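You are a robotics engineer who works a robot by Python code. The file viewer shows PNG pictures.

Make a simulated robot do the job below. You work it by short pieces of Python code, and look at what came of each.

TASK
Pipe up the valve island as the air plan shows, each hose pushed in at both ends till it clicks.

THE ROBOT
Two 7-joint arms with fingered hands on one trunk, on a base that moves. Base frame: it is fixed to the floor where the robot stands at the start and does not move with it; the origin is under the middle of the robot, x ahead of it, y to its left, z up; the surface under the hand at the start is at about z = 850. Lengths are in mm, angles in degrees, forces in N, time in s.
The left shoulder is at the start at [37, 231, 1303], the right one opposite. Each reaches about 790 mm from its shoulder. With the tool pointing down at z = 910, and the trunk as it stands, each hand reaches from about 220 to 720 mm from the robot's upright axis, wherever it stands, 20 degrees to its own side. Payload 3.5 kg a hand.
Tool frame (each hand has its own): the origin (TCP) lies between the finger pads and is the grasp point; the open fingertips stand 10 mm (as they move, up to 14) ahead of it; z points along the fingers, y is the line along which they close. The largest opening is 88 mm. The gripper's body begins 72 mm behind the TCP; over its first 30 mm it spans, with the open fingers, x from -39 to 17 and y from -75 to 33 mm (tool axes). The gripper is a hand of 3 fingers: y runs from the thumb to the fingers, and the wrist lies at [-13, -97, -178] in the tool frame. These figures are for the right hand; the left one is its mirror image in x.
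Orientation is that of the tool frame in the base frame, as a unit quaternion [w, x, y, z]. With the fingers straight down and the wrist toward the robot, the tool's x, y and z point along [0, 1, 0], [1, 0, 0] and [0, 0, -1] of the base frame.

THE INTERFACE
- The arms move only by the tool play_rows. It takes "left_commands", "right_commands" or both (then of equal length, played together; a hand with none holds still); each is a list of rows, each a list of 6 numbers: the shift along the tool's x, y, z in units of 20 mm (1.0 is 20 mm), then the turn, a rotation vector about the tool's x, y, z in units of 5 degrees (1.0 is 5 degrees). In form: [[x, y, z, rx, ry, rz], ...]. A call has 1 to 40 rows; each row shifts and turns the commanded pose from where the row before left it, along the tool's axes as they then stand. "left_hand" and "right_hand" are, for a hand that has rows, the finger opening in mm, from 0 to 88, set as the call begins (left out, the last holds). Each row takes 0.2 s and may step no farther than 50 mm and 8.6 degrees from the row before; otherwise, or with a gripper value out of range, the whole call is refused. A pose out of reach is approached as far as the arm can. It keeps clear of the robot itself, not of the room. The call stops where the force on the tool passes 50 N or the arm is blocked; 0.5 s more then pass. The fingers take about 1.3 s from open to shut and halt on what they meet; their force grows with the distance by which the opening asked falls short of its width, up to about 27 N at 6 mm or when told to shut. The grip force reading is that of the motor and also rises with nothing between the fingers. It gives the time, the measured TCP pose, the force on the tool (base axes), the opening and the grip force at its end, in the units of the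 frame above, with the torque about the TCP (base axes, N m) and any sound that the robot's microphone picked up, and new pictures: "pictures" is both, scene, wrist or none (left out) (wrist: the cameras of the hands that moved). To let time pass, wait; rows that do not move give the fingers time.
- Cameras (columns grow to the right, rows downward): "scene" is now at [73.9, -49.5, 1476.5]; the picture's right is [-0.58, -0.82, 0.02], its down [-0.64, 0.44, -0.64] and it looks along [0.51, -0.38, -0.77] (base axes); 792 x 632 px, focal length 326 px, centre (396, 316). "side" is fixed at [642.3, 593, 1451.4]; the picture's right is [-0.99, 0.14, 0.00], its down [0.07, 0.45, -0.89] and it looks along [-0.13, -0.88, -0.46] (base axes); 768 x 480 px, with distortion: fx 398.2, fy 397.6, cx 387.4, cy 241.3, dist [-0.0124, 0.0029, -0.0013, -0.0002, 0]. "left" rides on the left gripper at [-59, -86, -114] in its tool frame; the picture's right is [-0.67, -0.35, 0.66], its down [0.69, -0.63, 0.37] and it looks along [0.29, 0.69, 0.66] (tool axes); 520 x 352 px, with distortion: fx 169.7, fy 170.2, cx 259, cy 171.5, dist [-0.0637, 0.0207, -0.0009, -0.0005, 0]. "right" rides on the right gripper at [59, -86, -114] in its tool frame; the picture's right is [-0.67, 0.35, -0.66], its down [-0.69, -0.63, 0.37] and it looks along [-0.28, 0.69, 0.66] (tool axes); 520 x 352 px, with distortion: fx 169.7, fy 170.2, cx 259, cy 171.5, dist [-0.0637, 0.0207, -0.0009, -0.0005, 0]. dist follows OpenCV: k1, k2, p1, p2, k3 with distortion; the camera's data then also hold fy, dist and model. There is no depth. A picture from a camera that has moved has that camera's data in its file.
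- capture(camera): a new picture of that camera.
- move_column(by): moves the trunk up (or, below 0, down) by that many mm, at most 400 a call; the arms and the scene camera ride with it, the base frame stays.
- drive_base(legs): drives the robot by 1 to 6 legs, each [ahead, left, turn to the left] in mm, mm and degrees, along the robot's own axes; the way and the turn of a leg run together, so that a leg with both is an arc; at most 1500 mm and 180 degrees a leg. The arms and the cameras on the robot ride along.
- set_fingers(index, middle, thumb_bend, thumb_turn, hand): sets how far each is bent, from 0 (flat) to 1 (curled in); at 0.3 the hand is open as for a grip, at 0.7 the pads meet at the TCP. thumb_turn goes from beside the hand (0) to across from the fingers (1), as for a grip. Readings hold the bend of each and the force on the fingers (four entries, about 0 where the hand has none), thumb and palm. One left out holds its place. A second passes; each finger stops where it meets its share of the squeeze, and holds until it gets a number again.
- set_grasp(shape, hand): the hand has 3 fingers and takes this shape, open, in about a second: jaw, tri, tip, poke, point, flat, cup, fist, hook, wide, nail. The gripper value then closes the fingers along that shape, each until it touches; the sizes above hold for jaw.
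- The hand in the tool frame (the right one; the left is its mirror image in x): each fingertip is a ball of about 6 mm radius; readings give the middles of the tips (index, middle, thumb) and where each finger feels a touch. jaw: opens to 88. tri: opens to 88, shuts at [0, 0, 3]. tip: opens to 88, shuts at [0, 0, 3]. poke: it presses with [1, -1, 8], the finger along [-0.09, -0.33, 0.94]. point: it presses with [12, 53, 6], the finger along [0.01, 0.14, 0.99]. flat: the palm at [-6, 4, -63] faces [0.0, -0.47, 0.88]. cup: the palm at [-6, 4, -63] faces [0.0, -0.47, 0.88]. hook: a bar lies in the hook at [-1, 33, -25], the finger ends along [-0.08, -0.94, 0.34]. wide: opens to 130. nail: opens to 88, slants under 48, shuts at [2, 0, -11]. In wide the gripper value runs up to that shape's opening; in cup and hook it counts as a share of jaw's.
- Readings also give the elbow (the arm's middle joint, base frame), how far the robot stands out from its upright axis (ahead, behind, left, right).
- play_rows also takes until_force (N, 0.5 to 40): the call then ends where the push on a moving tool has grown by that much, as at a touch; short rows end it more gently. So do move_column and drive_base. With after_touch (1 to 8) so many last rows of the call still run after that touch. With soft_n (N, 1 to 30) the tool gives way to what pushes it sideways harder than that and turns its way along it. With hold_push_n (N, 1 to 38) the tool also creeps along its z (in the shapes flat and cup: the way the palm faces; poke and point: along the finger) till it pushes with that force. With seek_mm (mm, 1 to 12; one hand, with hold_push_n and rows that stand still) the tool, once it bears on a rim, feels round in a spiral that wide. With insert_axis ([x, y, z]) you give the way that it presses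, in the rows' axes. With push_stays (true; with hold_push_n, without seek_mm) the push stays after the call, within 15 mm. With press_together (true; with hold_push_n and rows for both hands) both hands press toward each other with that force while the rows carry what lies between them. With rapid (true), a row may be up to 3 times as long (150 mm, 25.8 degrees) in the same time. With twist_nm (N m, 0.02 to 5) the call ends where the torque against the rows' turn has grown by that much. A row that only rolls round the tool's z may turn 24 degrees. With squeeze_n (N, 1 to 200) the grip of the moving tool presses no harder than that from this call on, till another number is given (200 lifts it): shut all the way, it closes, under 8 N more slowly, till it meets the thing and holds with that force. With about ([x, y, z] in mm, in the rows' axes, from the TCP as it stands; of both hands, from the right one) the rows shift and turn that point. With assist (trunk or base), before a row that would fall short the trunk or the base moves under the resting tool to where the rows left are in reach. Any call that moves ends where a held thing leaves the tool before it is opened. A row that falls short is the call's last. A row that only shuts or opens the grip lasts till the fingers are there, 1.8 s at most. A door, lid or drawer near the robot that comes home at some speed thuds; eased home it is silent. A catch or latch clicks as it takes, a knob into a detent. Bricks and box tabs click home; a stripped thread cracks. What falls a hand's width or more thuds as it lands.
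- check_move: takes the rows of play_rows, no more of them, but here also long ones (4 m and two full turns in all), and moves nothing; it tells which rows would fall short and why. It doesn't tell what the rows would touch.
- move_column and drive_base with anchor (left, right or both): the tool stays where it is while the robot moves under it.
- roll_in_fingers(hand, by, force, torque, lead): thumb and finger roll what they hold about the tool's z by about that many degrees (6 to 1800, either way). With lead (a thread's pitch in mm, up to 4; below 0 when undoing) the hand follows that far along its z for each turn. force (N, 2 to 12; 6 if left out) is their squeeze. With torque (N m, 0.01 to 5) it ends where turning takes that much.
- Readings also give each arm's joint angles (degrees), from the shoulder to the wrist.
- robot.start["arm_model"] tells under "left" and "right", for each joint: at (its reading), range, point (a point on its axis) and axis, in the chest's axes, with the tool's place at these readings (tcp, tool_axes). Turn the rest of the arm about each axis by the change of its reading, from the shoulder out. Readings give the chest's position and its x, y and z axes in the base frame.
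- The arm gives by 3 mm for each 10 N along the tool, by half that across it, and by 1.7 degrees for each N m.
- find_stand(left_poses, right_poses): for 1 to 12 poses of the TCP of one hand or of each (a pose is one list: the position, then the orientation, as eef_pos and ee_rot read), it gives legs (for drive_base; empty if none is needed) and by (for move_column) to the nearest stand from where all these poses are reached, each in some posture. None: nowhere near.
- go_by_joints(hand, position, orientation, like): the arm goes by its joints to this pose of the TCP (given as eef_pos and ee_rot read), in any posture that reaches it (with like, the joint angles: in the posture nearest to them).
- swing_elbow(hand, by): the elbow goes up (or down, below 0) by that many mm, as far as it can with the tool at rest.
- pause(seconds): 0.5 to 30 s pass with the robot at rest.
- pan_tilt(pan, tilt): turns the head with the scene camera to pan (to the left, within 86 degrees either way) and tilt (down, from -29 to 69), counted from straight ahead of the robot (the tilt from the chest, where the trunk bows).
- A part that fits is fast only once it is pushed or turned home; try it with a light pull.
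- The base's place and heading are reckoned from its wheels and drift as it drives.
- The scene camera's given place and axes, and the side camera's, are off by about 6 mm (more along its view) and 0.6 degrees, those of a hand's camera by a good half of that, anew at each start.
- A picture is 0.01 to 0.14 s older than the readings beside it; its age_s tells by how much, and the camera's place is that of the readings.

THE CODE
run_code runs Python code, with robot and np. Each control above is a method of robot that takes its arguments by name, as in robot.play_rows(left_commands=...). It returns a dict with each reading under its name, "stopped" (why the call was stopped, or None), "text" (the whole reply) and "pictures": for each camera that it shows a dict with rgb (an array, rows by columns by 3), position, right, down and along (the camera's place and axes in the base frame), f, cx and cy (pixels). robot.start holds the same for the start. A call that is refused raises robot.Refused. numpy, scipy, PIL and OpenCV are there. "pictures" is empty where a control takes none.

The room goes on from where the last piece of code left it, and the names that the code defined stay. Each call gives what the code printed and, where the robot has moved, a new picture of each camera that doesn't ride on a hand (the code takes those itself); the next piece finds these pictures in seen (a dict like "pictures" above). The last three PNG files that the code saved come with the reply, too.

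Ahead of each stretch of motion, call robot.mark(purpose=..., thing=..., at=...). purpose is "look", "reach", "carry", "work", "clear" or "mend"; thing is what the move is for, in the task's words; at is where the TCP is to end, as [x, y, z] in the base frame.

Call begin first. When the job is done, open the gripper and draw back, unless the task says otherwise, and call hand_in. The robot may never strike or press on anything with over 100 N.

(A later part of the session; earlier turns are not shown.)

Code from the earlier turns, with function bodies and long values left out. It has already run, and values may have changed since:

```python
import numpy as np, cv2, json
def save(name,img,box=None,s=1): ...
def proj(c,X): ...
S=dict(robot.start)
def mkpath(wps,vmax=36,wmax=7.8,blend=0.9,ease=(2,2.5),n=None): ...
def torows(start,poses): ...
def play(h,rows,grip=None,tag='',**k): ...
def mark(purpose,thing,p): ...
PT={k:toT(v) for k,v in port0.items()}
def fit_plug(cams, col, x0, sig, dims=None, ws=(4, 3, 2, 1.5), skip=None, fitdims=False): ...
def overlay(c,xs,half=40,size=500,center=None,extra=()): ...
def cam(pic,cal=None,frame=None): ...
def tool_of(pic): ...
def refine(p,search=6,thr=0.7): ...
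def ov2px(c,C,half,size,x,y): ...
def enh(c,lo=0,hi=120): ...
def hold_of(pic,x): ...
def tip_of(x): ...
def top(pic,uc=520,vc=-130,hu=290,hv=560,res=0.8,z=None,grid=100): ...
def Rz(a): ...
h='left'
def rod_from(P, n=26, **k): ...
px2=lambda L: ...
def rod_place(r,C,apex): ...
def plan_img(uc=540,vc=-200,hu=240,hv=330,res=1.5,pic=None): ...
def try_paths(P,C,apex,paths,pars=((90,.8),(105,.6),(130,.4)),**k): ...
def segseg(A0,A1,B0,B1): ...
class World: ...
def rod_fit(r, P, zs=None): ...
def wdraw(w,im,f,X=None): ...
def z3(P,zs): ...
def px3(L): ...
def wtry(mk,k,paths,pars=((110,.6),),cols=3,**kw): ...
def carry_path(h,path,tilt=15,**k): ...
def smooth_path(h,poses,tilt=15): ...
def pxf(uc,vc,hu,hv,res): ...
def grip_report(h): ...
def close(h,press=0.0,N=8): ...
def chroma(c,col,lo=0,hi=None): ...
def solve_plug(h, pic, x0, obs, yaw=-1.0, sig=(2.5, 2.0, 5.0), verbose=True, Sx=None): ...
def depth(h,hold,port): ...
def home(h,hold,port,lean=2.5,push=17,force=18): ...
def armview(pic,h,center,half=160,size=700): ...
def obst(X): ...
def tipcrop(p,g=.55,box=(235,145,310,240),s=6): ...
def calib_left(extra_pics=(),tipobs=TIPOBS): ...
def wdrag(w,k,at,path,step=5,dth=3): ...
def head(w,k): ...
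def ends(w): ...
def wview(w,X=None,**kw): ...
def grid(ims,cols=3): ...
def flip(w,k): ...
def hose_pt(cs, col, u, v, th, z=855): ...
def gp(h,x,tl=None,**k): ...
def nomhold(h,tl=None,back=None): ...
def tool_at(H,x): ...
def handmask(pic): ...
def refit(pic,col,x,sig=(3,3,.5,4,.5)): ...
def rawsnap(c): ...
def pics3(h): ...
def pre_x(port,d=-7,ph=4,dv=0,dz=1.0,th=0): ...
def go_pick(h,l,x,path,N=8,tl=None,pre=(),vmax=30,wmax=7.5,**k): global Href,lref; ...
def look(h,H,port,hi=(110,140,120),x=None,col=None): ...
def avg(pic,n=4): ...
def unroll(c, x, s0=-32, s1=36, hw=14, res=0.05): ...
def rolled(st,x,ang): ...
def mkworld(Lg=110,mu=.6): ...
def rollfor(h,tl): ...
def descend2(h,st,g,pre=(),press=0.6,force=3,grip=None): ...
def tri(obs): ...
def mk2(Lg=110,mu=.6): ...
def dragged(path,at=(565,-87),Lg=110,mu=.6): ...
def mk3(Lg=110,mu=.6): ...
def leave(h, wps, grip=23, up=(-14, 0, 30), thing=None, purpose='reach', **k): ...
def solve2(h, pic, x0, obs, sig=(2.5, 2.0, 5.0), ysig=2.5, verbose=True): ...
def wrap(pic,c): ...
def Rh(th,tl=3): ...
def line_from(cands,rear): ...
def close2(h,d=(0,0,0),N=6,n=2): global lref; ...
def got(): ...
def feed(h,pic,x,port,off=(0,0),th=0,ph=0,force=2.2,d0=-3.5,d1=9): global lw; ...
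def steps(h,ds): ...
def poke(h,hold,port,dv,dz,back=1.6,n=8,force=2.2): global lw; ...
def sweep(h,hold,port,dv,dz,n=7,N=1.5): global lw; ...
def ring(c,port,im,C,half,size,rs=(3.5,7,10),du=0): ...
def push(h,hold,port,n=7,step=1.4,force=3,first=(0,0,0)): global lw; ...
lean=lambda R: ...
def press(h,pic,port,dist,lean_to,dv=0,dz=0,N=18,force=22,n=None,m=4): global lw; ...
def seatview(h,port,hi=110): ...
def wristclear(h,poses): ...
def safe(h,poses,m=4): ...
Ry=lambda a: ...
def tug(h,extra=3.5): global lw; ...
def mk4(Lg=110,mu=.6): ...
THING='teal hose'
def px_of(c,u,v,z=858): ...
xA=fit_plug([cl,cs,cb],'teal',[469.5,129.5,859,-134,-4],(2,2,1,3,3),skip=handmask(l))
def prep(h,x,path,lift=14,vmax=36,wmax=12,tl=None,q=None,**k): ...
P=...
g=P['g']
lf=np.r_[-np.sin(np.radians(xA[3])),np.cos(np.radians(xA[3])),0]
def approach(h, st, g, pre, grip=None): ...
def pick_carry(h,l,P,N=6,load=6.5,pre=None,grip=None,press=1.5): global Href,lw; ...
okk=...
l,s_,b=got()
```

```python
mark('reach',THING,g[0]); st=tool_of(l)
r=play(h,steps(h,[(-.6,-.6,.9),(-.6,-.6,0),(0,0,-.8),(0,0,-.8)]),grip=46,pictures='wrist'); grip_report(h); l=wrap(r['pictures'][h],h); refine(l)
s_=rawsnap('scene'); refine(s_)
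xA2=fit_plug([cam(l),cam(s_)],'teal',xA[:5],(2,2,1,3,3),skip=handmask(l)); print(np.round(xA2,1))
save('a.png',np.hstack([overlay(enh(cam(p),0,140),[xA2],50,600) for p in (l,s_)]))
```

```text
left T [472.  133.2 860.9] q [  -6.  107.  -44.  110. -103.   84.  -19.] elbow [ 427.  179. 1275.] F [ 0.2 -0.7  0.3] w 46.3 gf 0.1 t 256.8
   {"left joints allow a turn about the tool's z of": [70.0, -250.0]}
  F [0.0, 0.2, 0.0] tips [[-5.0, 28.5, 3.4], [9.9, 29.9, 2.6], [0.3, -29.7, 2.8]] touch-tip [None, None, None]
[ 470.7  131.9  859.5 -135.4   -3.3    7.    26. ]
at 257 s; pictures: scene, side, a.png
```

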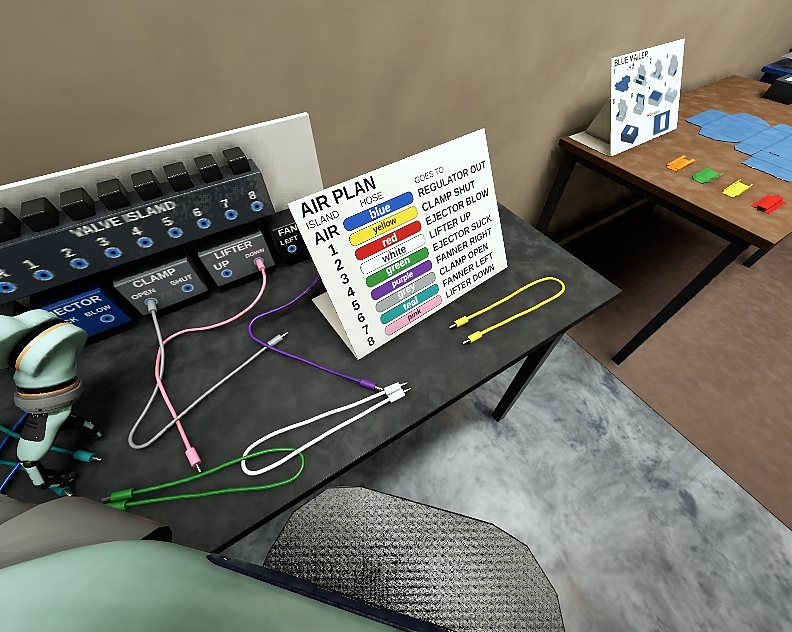

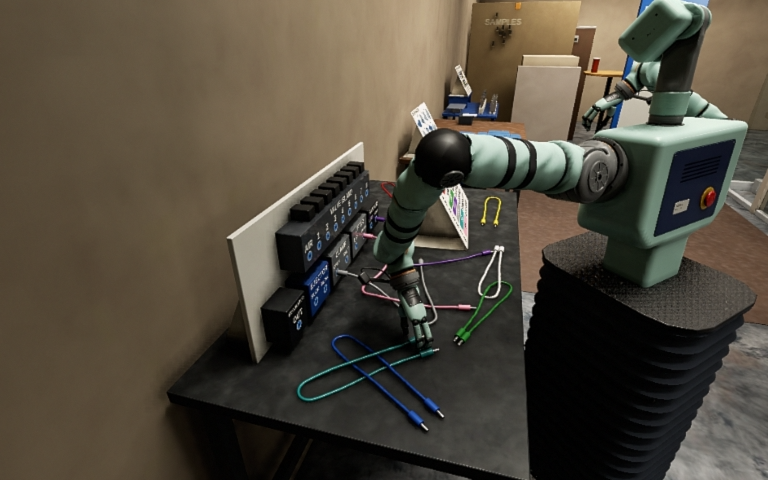

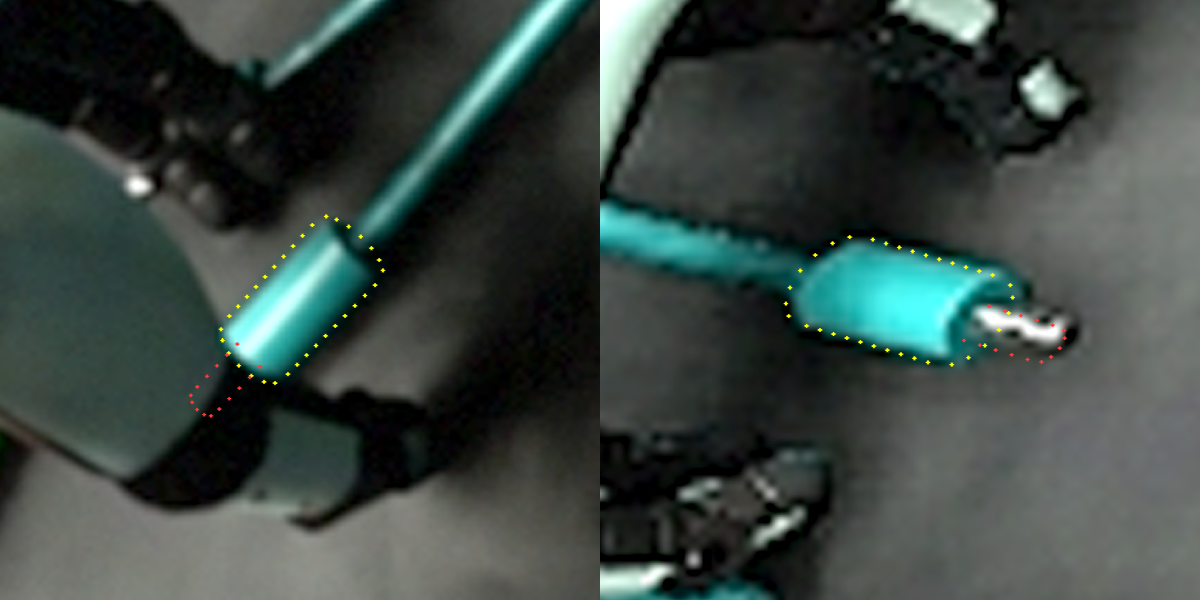

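```python
xA=np.array([470.2,131.2,859.2,-135.4,-4])
P=prep(h,xA,[(505,75,935,-104,-3),(565,-100,958,-55,0),(628,-285,940,-10,2.5),pre_x('LEFT',d=-8,th=2,ph=5,dv=.5,dz=-.5)],tl=2.5,roll=-.4,vmax=70,lift=20); g=P['g']
okk=P['ok'] and pick_carry(h,l,P,6,4.5,pre=[g[0]+[0,0,1.6]],press=1.0,grip=22)
if not okk: lw=rawsnap(h)
```

```text
15 rows err 0.000 arm 39(row 15) hand 19 self 271 limit 35 q4min 76 q6min 52 dq 18 end [44, 62, -43, 76, -113, 52, 134] (20, 'island', 0) wrist 18.7 lean 11.5 OK
left T [473.  135.4 859.5] q [  -6.  106.  -44.  108. -103.   84.  -20.] elbow [ 427.  181. 1275.] F [-0.9 -0.2  4.5] w 20.1 gf 0.0 t 259.4
   {'left_touch': [[-6.6, 10.5, 6.1], None, [1.1, -7.3, 2.2]], "left joints allow a turn about the tool's z of": [70.0, -250.0], 'a touch in row 7; it went on from row 8': ''}
  F [6.1, 0.2, 2.9] tips [[-4.7, 12.1, 2.3], [9.3, 13.0, 2.3], [-0.9, -10.7, 0.8]] touch-tip [[-1.9, -1.6, 3.8], None, [2.0, 3.4, 1.4]]
  off [-0.3  0.  -1.6]
left T [473.5 135.  860. ] q [  -6.  106.  -44.  108. -103.   84.  -20.] elbow [ 422.  179. 1275.] F [ 1.1 -1.4  4.6] w 14.7 gf 6.3 t 260.5
   {'left_mean force': [0.12, 0.36, 5.64], 'left_touch': [[-5.5, 7.6, 2.7], [8.0, 5.9, 5.3], [-1.9, -11.8, 4.7]], 'right_mean force': [-0.05, -0.15, -0.04], "left joints allow a turn about the tool's z of": [70.0, -250.0]}
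  F [0.8, 4.6, 6.1] tips [[-4.7, 12.1, 2.3], [10.2, 7.3, 3.2], [-0.4, -12.8, 2.2]] touch-tip [[-0.8, -4.5, 0.4], [-2.2, -1.4, 2.1], [-1.5, 1.0, 2.5]]
left T [ 664.7 -319.4  897.8] q [  44.   62.  -44.   77. -112.   52.  135.] elbow [ 490.   24. 1122.] F [0.4 0.6 0.2] w 13.2 gf 6.1 t 264.1
   {'left_touch': [None, [8.1, 4.7, 3.9], [-0.2, -8.6, 2.7]], "left joints allow a turn about the tool's z of": [60.0, -20.0]}
  F [0.1, 3.7, 4.1] tips [[-5.4, 8.8, 2.2], [9.5, 8.9, 3.7], [-0.6, -11.2, 2.8]] touch-tip [None, [-1.4, -4.2, 0.2], [0.4, 2.6, -0.1]]
at 264 s; pictures: scene, side
```

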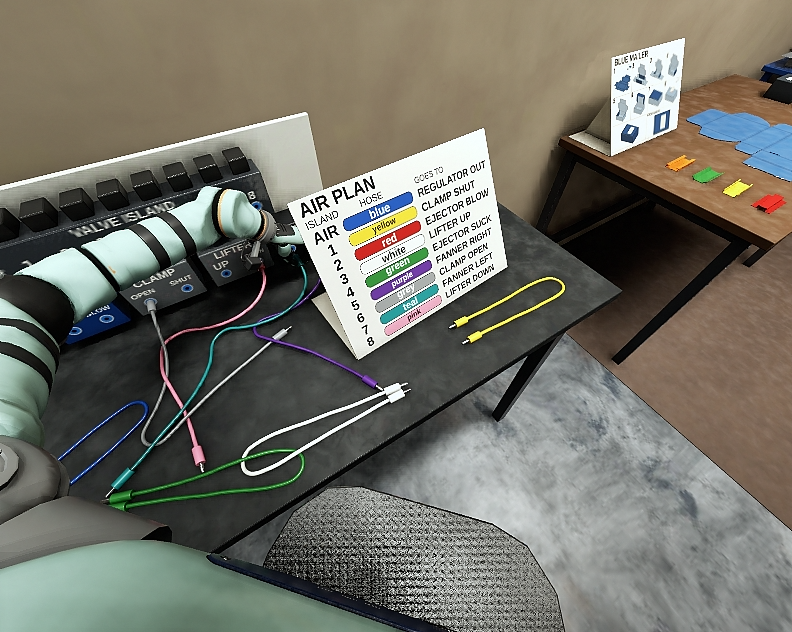

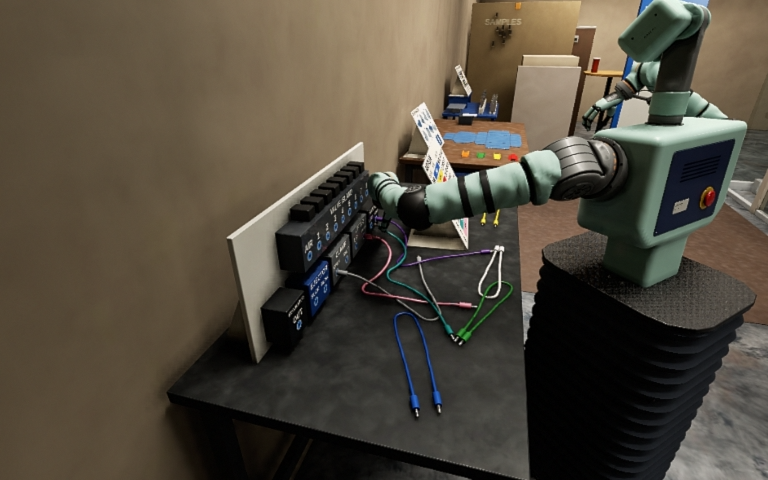

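```python
l,s_,b=got()
if okk: x0=look(h,P['H'],'LEFT')
else: save('a.png',np.hstack([overlay(enh(cam(p),0,140),[xA],42,520) for p in (l,s_,b)]))
```

```text
nominal [ 669.6 -317.9  898.2    1.8    4.7] tip [-10.4   1.6  -2.4]
at 264 s; pictures: a.png, b.png
```

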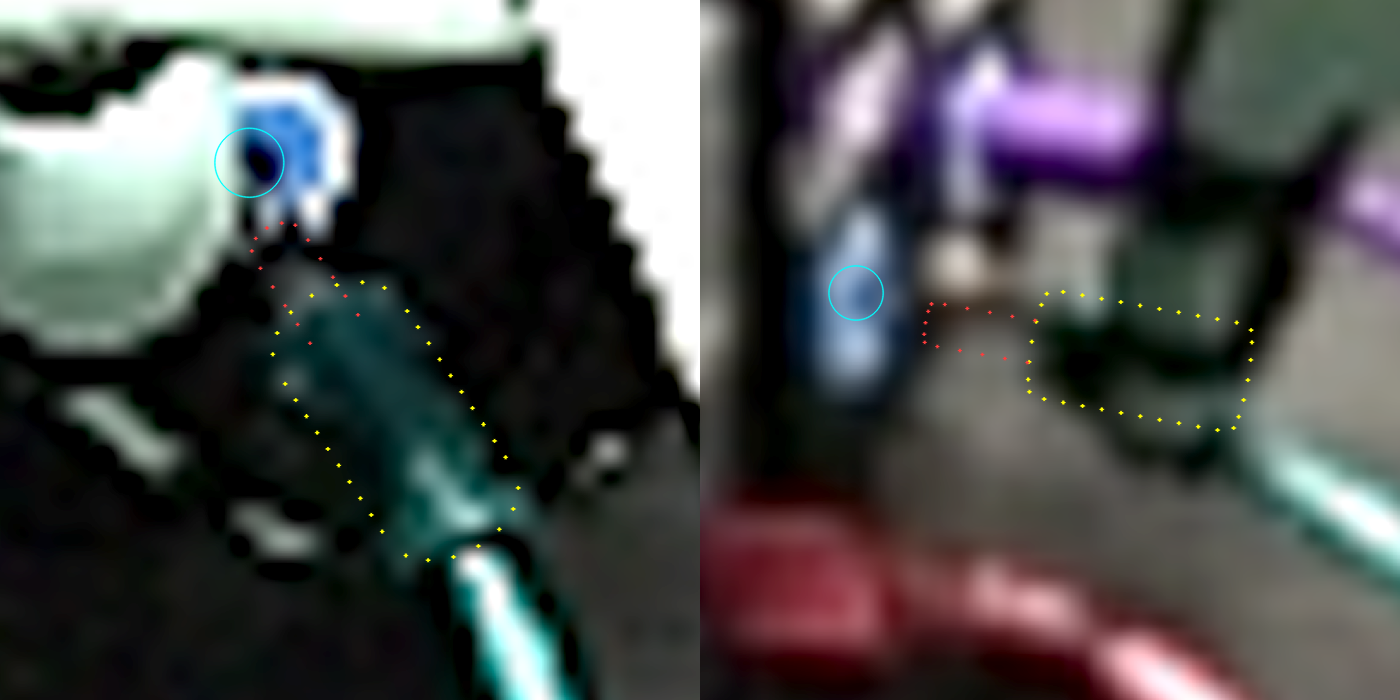

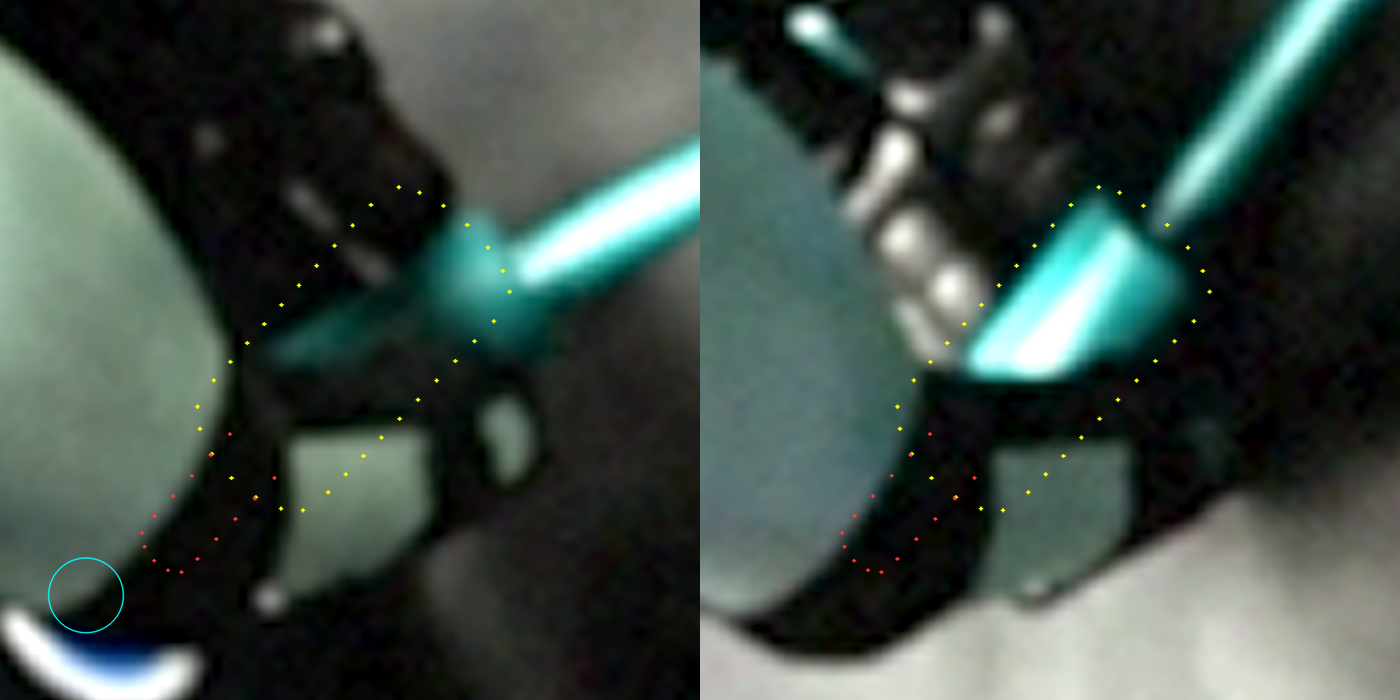

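```python
cl,cs,cb=cam(l),cam(s_),cam(b); C=x0[:3]+[12,0,0]
obs=[('pt',cl,-13,ov2px(cl,x0[:3],30,700,512,283),.7),('pt',cs,-13,ov2px(cs,C,35,700,462,537),.9),('ln',cs,ov2px(cs,C,35,700,303,275),.7),('ln',cl,ov2px(cl,x0[:3],30,700,310,420),.8)]
xs=solve2(h,l,x0,obs,sig=(3,4,20),ysig=5); print((tip_of(xs)-PT['LEFT']).round(1),hold_of(l,xs))
save('a.png',np.hstack([overlay(enh(cs,0,120),[xs],30,600,center=x0[:3]+[10,0,0]),overlay(enh(cl,0,90),[xs],30,600,center=x0[:3]),overlay(enh(cb,0,120),[xs],35,600,center=x0[:3]+[10,0,0])]))
save('b.png',top(s_,520,-100,250,380,0.7))
```

```text
x [ 670.4 -317.4  894.1    0.6   20.1] d [ 0.8  0.5 -4.1 -1.3 15.4] tip sd [1.3 1.  3.5] res [ 0.2 -1.   0.8 -0.4 -0.2 -1.4 -0.3 -0.8  1.9  0.2 -0.2]
[-11.2   1.5   0.9] {'C': array([ 5. , -1.1,  5.3]), 'a': array([ 1. ,  0. , -0.2])}
at 264 s; pictures: a.png, b.png
```

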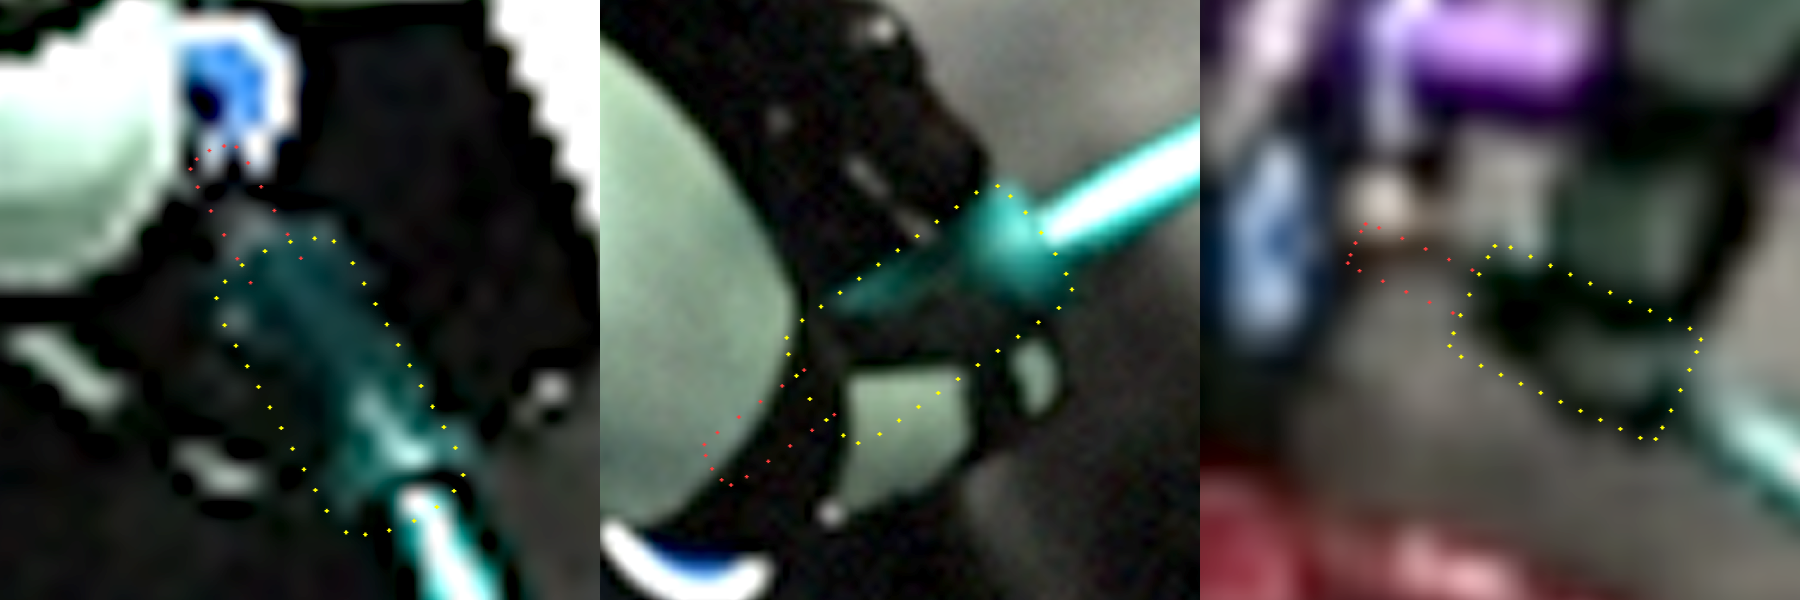

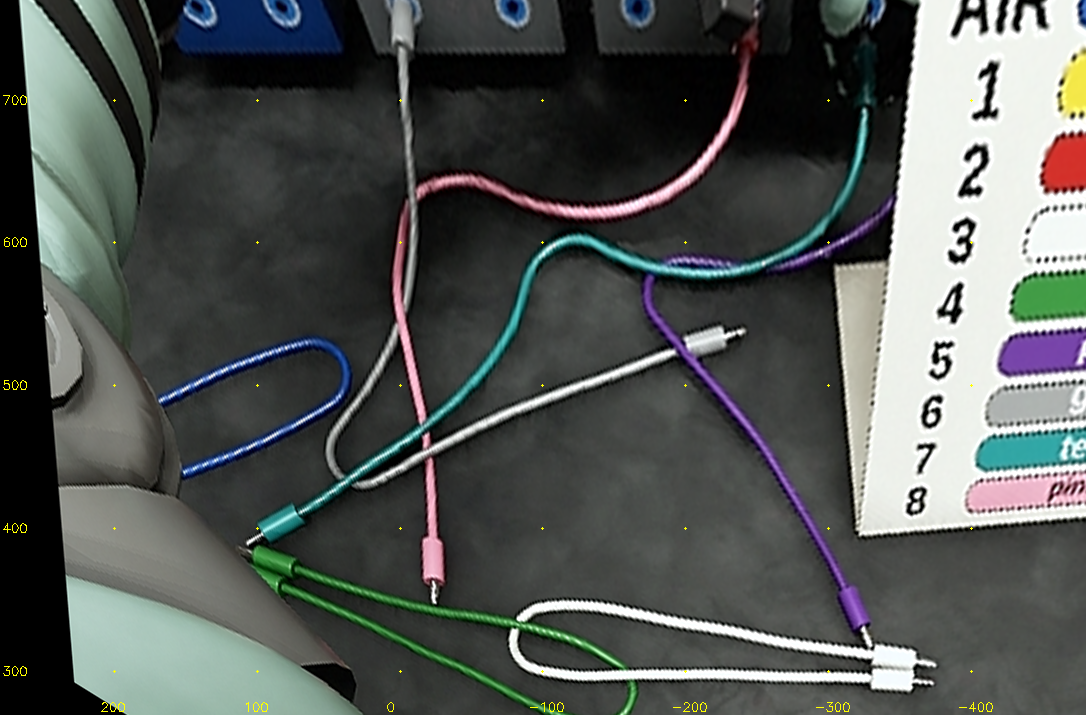

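```python
st=tool_of(l); R2=gp(h,np.array([0,0,858,1,0]),tl=3.5,roll=-.3)[1]; p2=np.array([650,-319,858.9])
ps=mkpath([st,(p2+[2,0,16],R2),(p2+[0,0,8],R2)],vmax=16,wmax=4,ease=(1,1)); ps=ps+[(p2+[0,0,z],R2) for z in (4.5,2,.7,0,0,0)]
print(len(ps))
if safe(h,ps[:-5]):
    mark('mend',THING,p2); r=play(h,torows(st,ps),pictures='wrist'); grip_report(h); lw=wrap(r['pictures'][h],h); refine(lw)
    xn=np.r_[p2[0]+5,-318.5,858,1,0]; lref=lw; save('b.png',overlay(enh(cam(lw),0,90),[xn],30,600)); print(tool_of(lw)[0])
```

```text
10
  clear (10, 'island', 0) wrist 9.1 
left T [ 652.3 -322.2  863. ] q [  43.   58.  -43.   69. -104.   54.  126.] elbow [ 484.    8. 1102.] F [1.4 2.5 7.9] w 10.2 gf 5.1 t 266.3
   {'left_mean force': [0.91, 0.93, 8.4], 'left_touch': [None, [9.8, 3.9, 4.6], [-0.1, -9.0, 5.1]], 'right_mean force': [0.07, -0.16, -0.06], "left joints allow a turn about the tool's z of": [40.0, -20.0]}
  F [0.1, 5.3, 6.4] tips [[-5.7, 9.9, 3.3], [8.9, 7.0, 3.2], [0.5, -13.0, 2.1]] touch-tip [None, [0.9, -3.1, 1.4], [-0.6, 4.0, 3.0]]
[ 651.7 -321.5  864.1]
at 266 s; pictures: scene, side, b.png
```

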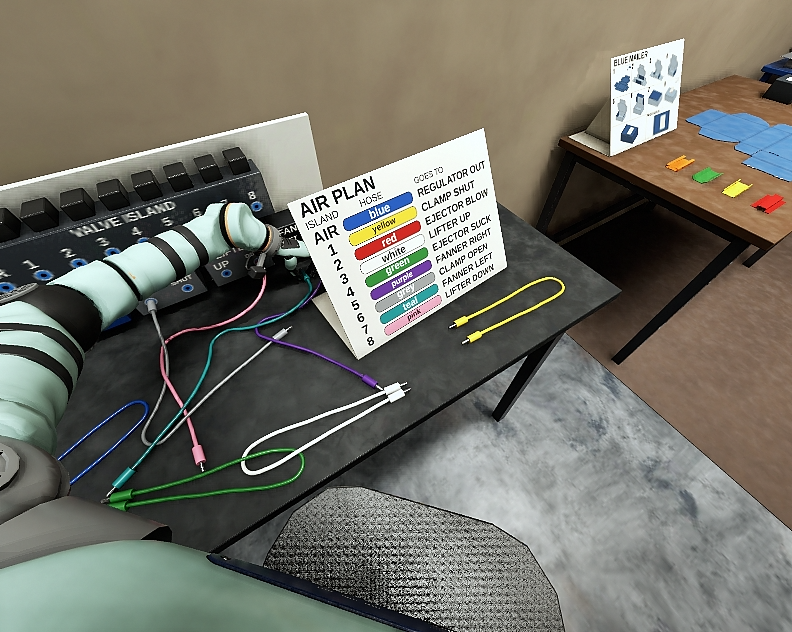

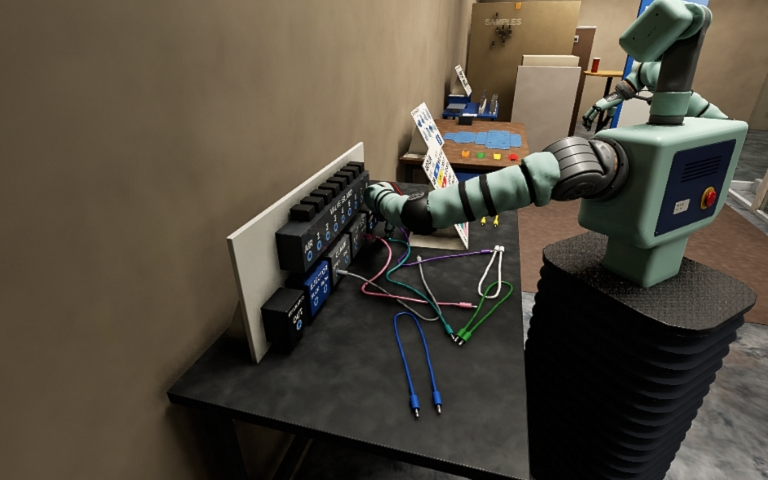

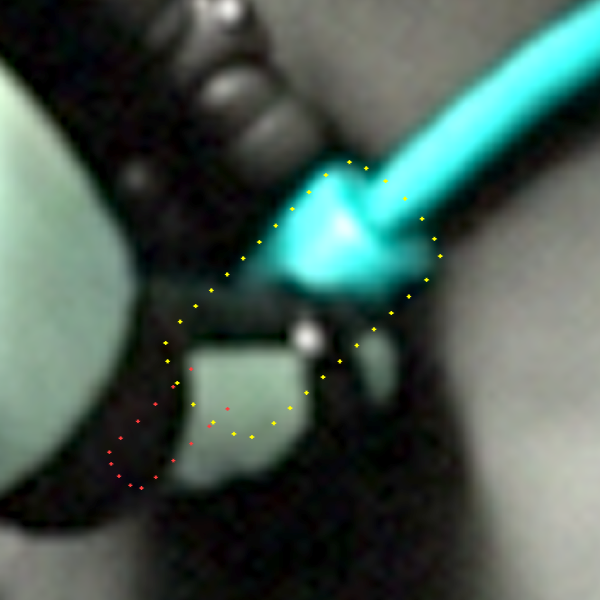

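```python
r=play(h,[[0]*6]*5,hold_push_n=7,squeeze_n=2.5,pictures='wrist'); grip_report(h); lw=wrap(r['pictures'][h],h); refine(lw); print(S['left_bend'])
save('b.png',overlay(enh(cam(lw),0,130),[xn],30,600)); print(tool_of(lw)[0])
```

```text
left T [ 652.4 -322.3  863. ] q [  43.   58.  -43.   69. -104.   54.  126.] elbow [ 485.    7. 1102.] F [-0.1  0.8  7. ] w 11.7 gf 3.0 t 267.5
   {'left_mean force': [-0.02, 1.04, 7.42], 'left_touch': [None, [9.1, 2.2, 4.8], [0.0, -8.4, 3.4]], 'right_mean force': [-0.24, -0.02, -0.21], "left joints allow a turn about the tool's z of": [40.0, -20.0]}
  F [0.0, 3.8, 3.6] tips [[-4.5, 12.6, 2.8], [9.6, 7.9, 2.1], [0.5, -13.0, 2.1]] touch-tip [None, [-0.5, -5.7, 2.7], [-0.5, 4.6, 1.3]]
[0.66, 0.69, 0.63, 1.0]
[ 651.7 -321.6  864.1]
at 268 s; pictures: scene, side, b.png
```

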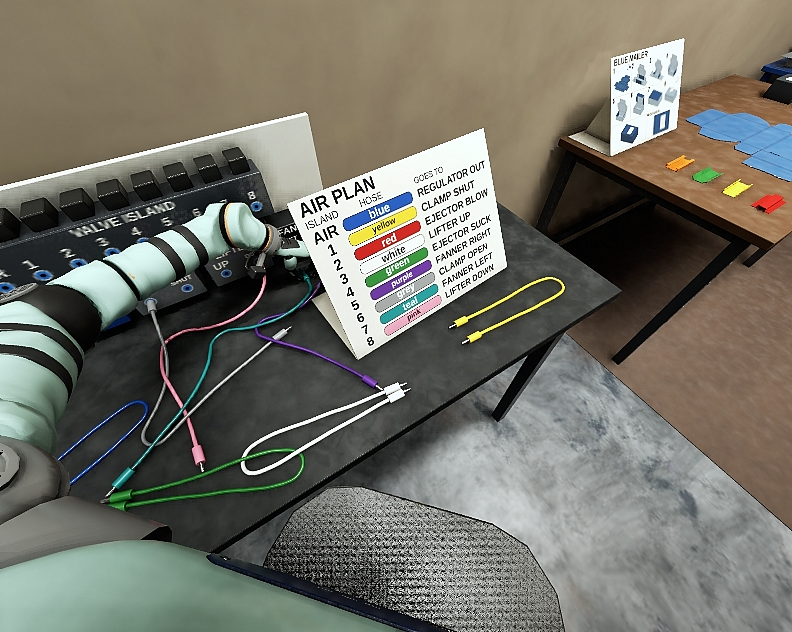

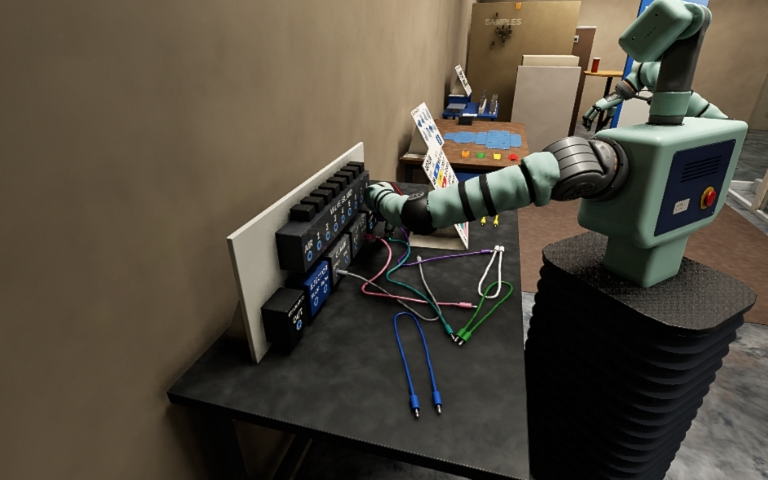

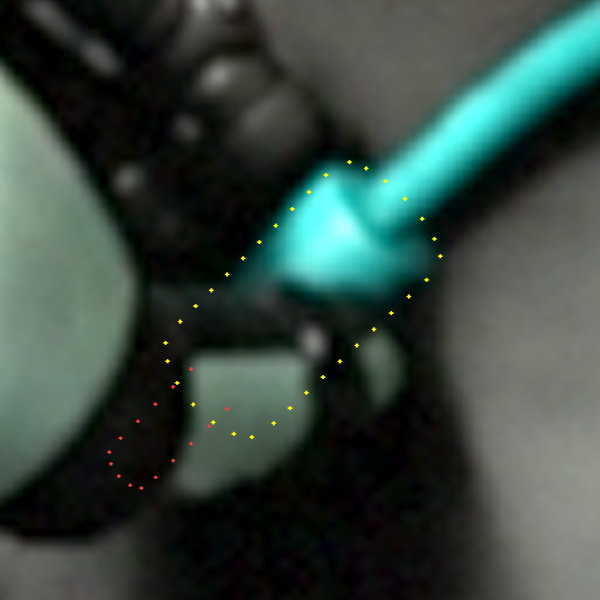

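```python
r=play(h,steps(h,[(0,.6,0),(0,.6,-.8),(0,0,-.8)]),grip=11.5,squeeze_n=6,pictures='wrist'); grip_report(h); lw=wrap(r['pictures'][h],h); refine(lw)
save('b.png',overlay(enh(cam(lw),0,130),[xn],30,600)); print(tool_of(lw)[0])
```

```text
left T [ 651.  -320.5  859.9] q [  43.   58.  -43.   69. -104.   54.  126.] elbow [ 487.    8. 1103.] F [0.8 0.5 4.2] w 10.5 gf 0.1 t 269.6
   {'left_touch': [None, [10.7, 4.8, 4.0], [-1.6, -15.0, 8.7]], "left joints allow a turn about the tool's z of": [40.0, -20.0]}
  F [0.0, 1.3, 4.5] tips [[-5.0, 9.7, 3.4], [9.8, 8.7, 4.3], [-0.1, -15.3, 2.8]] touch-tip [None, [0.9, -3.9, -0.3], [-1.5, 0.3, 5.9]]
[ 651.2 -320.1  860.8]
at 270 s; pictures: scene, side, b.png
```

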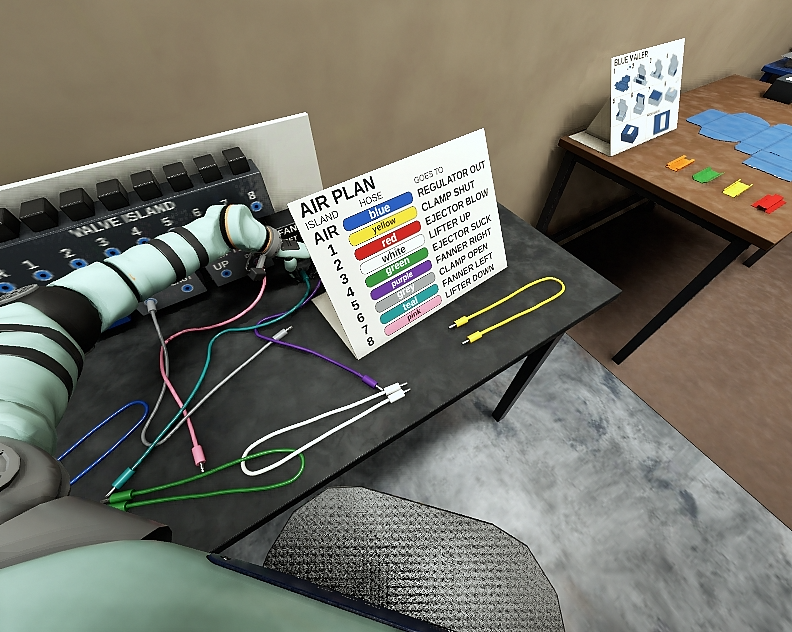

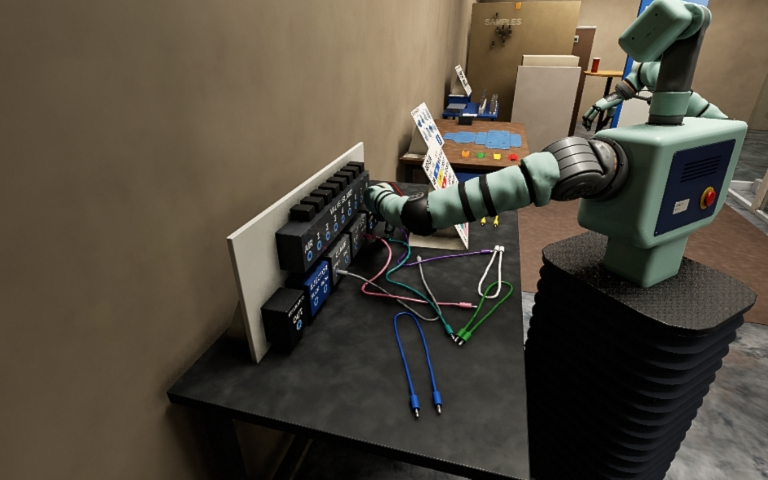

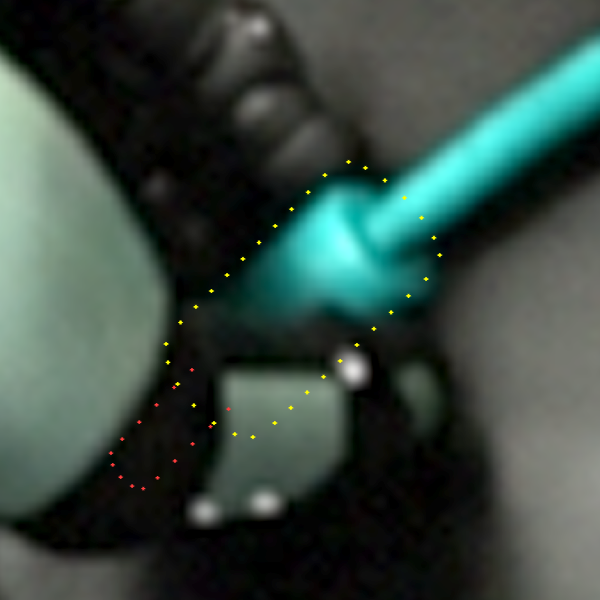

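```python
okk=close2(h,(0,.5,-.6),6); f=S['left_finger forces']; refine(lref)
if okk and f[0]>1.0 and f[1]>0.8:
    st=tool_of(lref); xg=np.array([656,-318.2,858,-5,0]); H=hold_of(lref,xg); H['R']=Rz(-xg[3])@st[1]; print(H)
    ps=mkpath([(st[0]+[0,0,-1.8],st[1]),(st[0]+[0,0,14],st[1]),tool_at(H,pre_x('LEFT',d=-8,th=0,ph=7,dv=0,dz=0))],vmax=18,wmax=4,ease=(2,2))
    if safe(h,ps[2:]):
        mark('carry',THING,ps[-1][0]); r=play(h,torows((st[0]+[0,0,-1.8],st[1]),ps),pictures='wrist'); grip_report(h); lw=wrap(r['pictures'][h],h)
else: okk=False; lw=lref
```

```text
left T [ 651.2 -318.6  860.9] q [  43.   58.  -43.   69. -104.   54.  126.] elbow [ 487.    8. 1103.] F [-0.1  1.   6.6] w 7.9 gf 5.8 t 270.8
   {'left_mean force': [-0.09, 0.57, 6.03], 'left_touch': [[-4.7, 4.3, 3.3], [9.4, 5.5, 3.6], [-1.0, -12.7, 7.7]], 'right_mean force': [0.11, -0.35, 0.19], "left joints allow a turn about the tool's z of": [40.0, -20.0]}
  F [2.7, 3.1, 11.3] tips [[-4.5, 7.8, 2.8], [8.4, 9.2, 4.1], [0.3, -14.2, 3.7]] touch-tip [[-0.2, -3.5, 0.5], [1.0, -3.7, -0.5], [-1.3, 1.5, 4.0]]
{'C': array([ 4. , -1.3,  2.8]), 'a': array([1. , 0.1, 0.1]), 'R': array([[ 1. ,  0.1,  0.1],
       [ 0.1, -1. ,  0. ],
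       [ 0.1,  0. , -1. ]])}
  clear (17, 'island', 0) wrist 16.2 
left T [ 667.8 -320.1  901.7] q [  44.   63.  -44.   78. -114.   50.  142.] elbow [ 493.   24. 1125.] F [-0.4  0.4  0.2] w 7.3 gf 6.4 t 272.3
   {'left_touch': [[-5.0, 3.5, 2.5], [9.8, 5.8, 4.4], [0.0, -10.4, 2.1]], "left joints allow a turn about the tool's z of": [60.0, -30.0]}
  F [3.0, 3.2, 6.1] tips [[-4.5, 7.8, 2.8], [8.4, 9.2, 4.1], [0.3, -14.2, 3.7]] touch-tip [[-0.5, -4.3, -0.3], [1.4, -3.4, 0.3], [-0.3, 3.8, -1.6]]
at 272 s; pictures: scene, side
```

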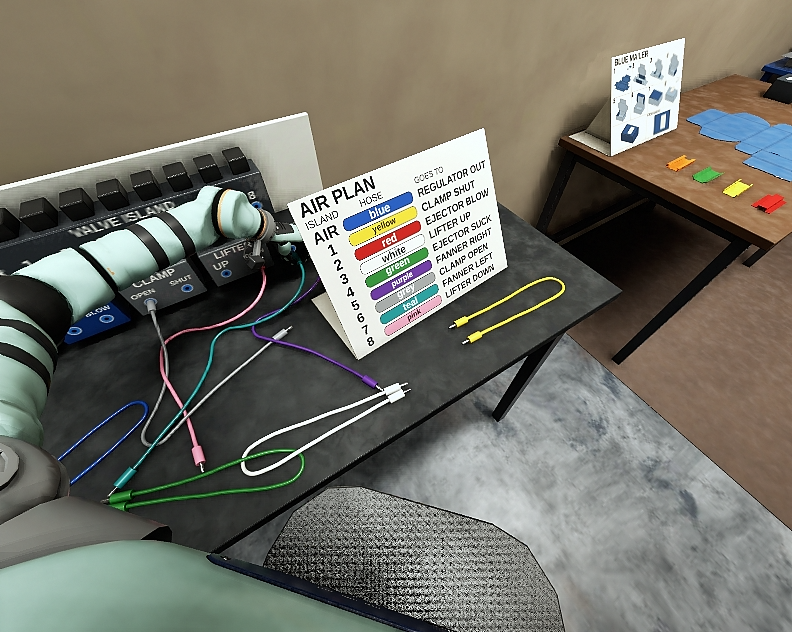

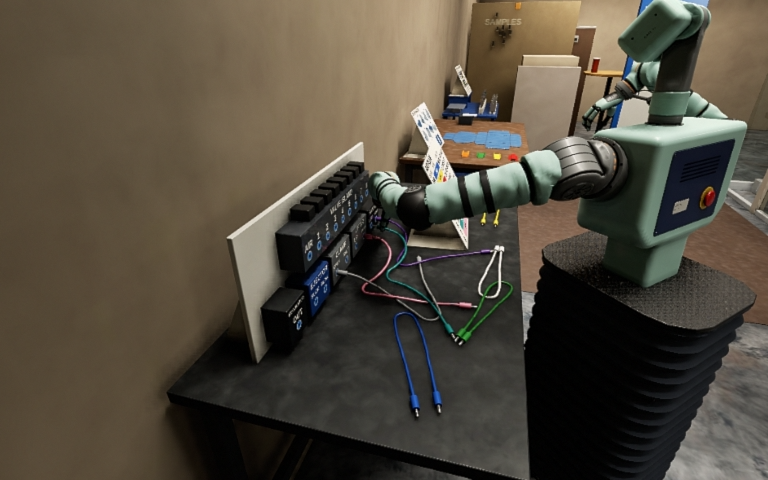

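```python
l,s_,b=got()
if okk: x0=look(h,H,'LEFT')
else: save('a.png',np.hstack([overlay(enh(cam(p),0,140),[xn],42,520) for p in (l,s_,b)]))
```

```text
nominal [ 671.9 -318.3  899.3   -0.2    7. ] tip [-8.1  0.2 -0.1]
at 272 s; pictures: a.png, b.png
```

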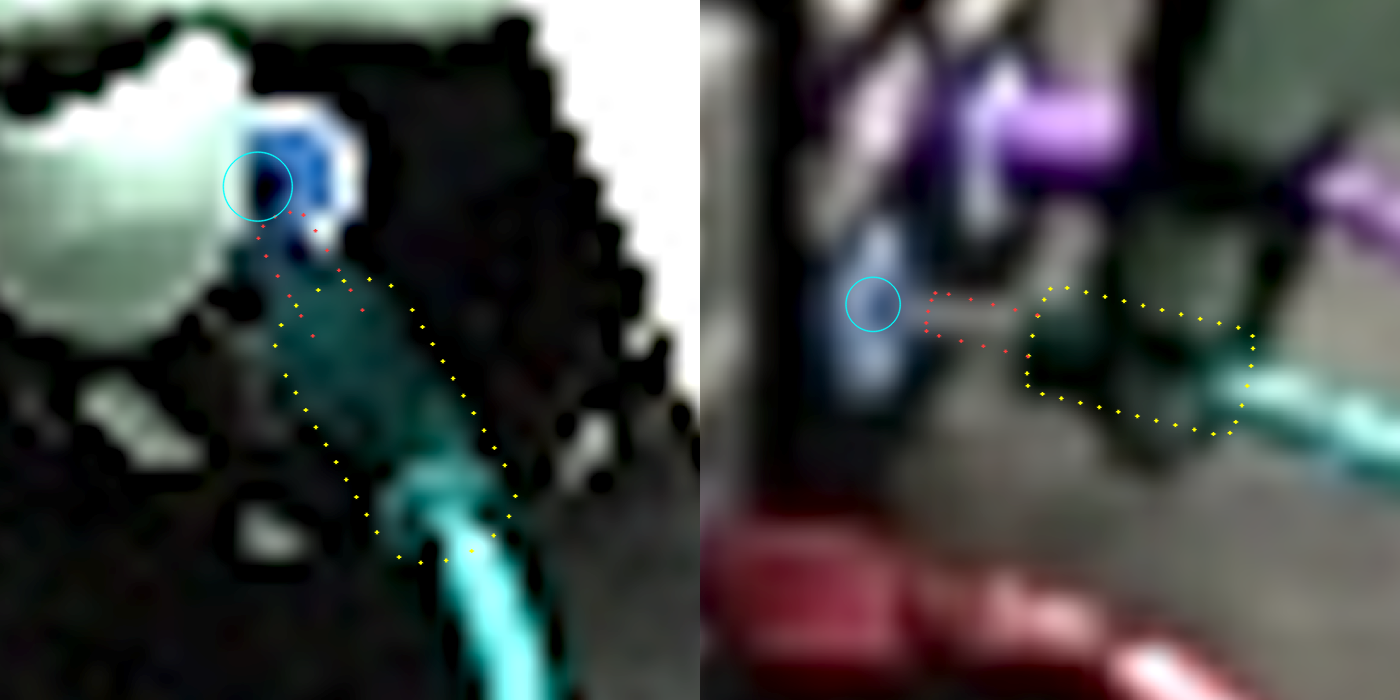

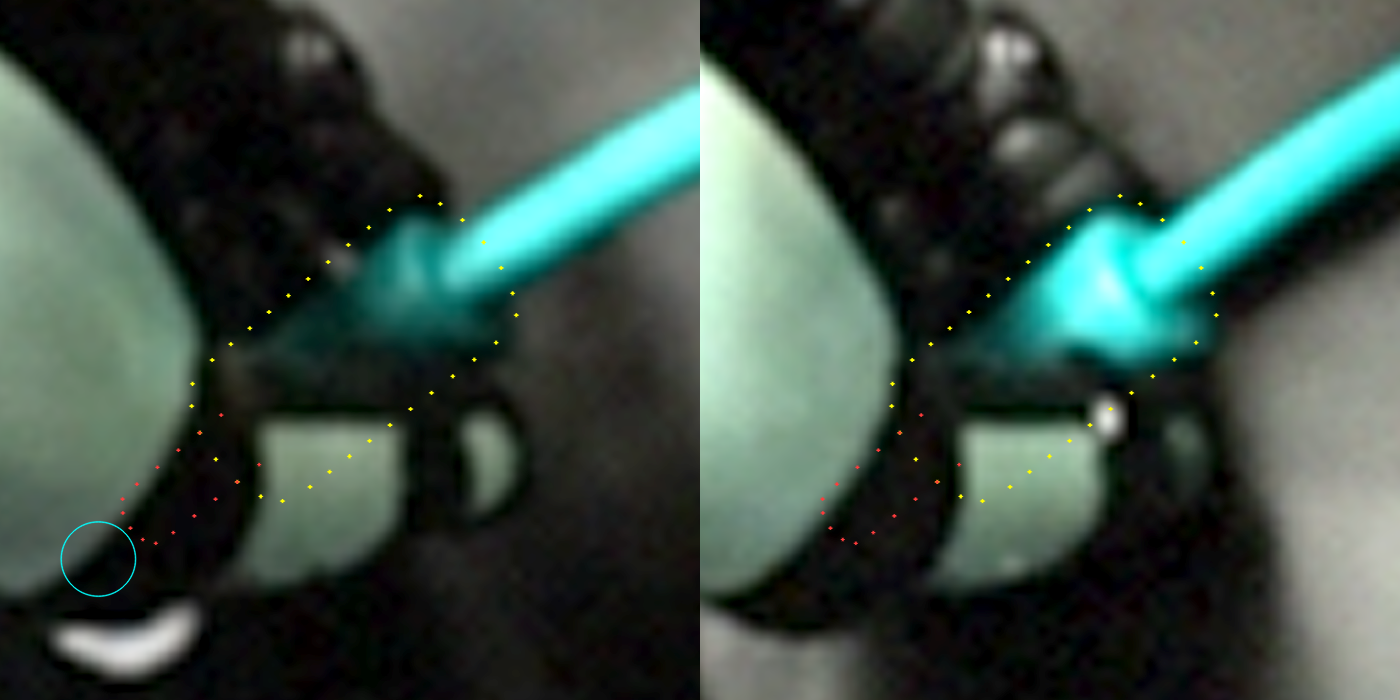

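```python
cl,cs,cb=cam(l),cam(s_),cam(b); C=x0[:3]+[12,0,0]
bias=ov2px(cb,C,45,700,172,314)-proj(cb,PT['LEFT'])[0]
obs=[('pt',cl,-13,ov2px(cl,x0[:3],30,700,455,277),.6),('pt',cs,-13,ov2px(cs,C,35,700,440,510),.8),('ln',cs,ov2px(cs,C,35,700,345,345),.7),('ln',cs,ov2px(cs,C,35,700,277,262),.8),('ln',cb,ov2px(cb,C,45,700,268,317)-bias,1.2),('ln',cl,ov2px(cl,x0[:3],30,700,318,408),.6)]
xs=solve2(h,l,x0,obs,sig=(2,1.5,3),ysig=2.5); print((tip_of(xs)-PT['LEFT']).round(1),hold_of(l,xs))
im1,n=unroll(enh(cl,0,70),xs,s0=-30,s1=30,res=.08); im2,n=unroll(enh(cs,0,110),xs,s0=-30,s1=46,res=.08*76/60,hw=14*76/60)
save('a.png',np.vstack([im1[:,:750],im2[:,:750]]))
```

```text
x [ 672.4 -317.   899.6    1.     8.7] d [0.5 1.3 0.2 1.2 1.7] tip sd [0.7 0.7 1.2] res [ 0.2  0.1  0.6 -0.5  0.4  0.4  0.2 -0.6  0.2  1.5 -0.6  1.5 -1.9]
[-7.7  2.1  0.9] {'C': array([ 4.6, -2.6,  2.7]), 'a': array([1. , 0.1, 0. ])}
at 272 s; pictures: a.png
```

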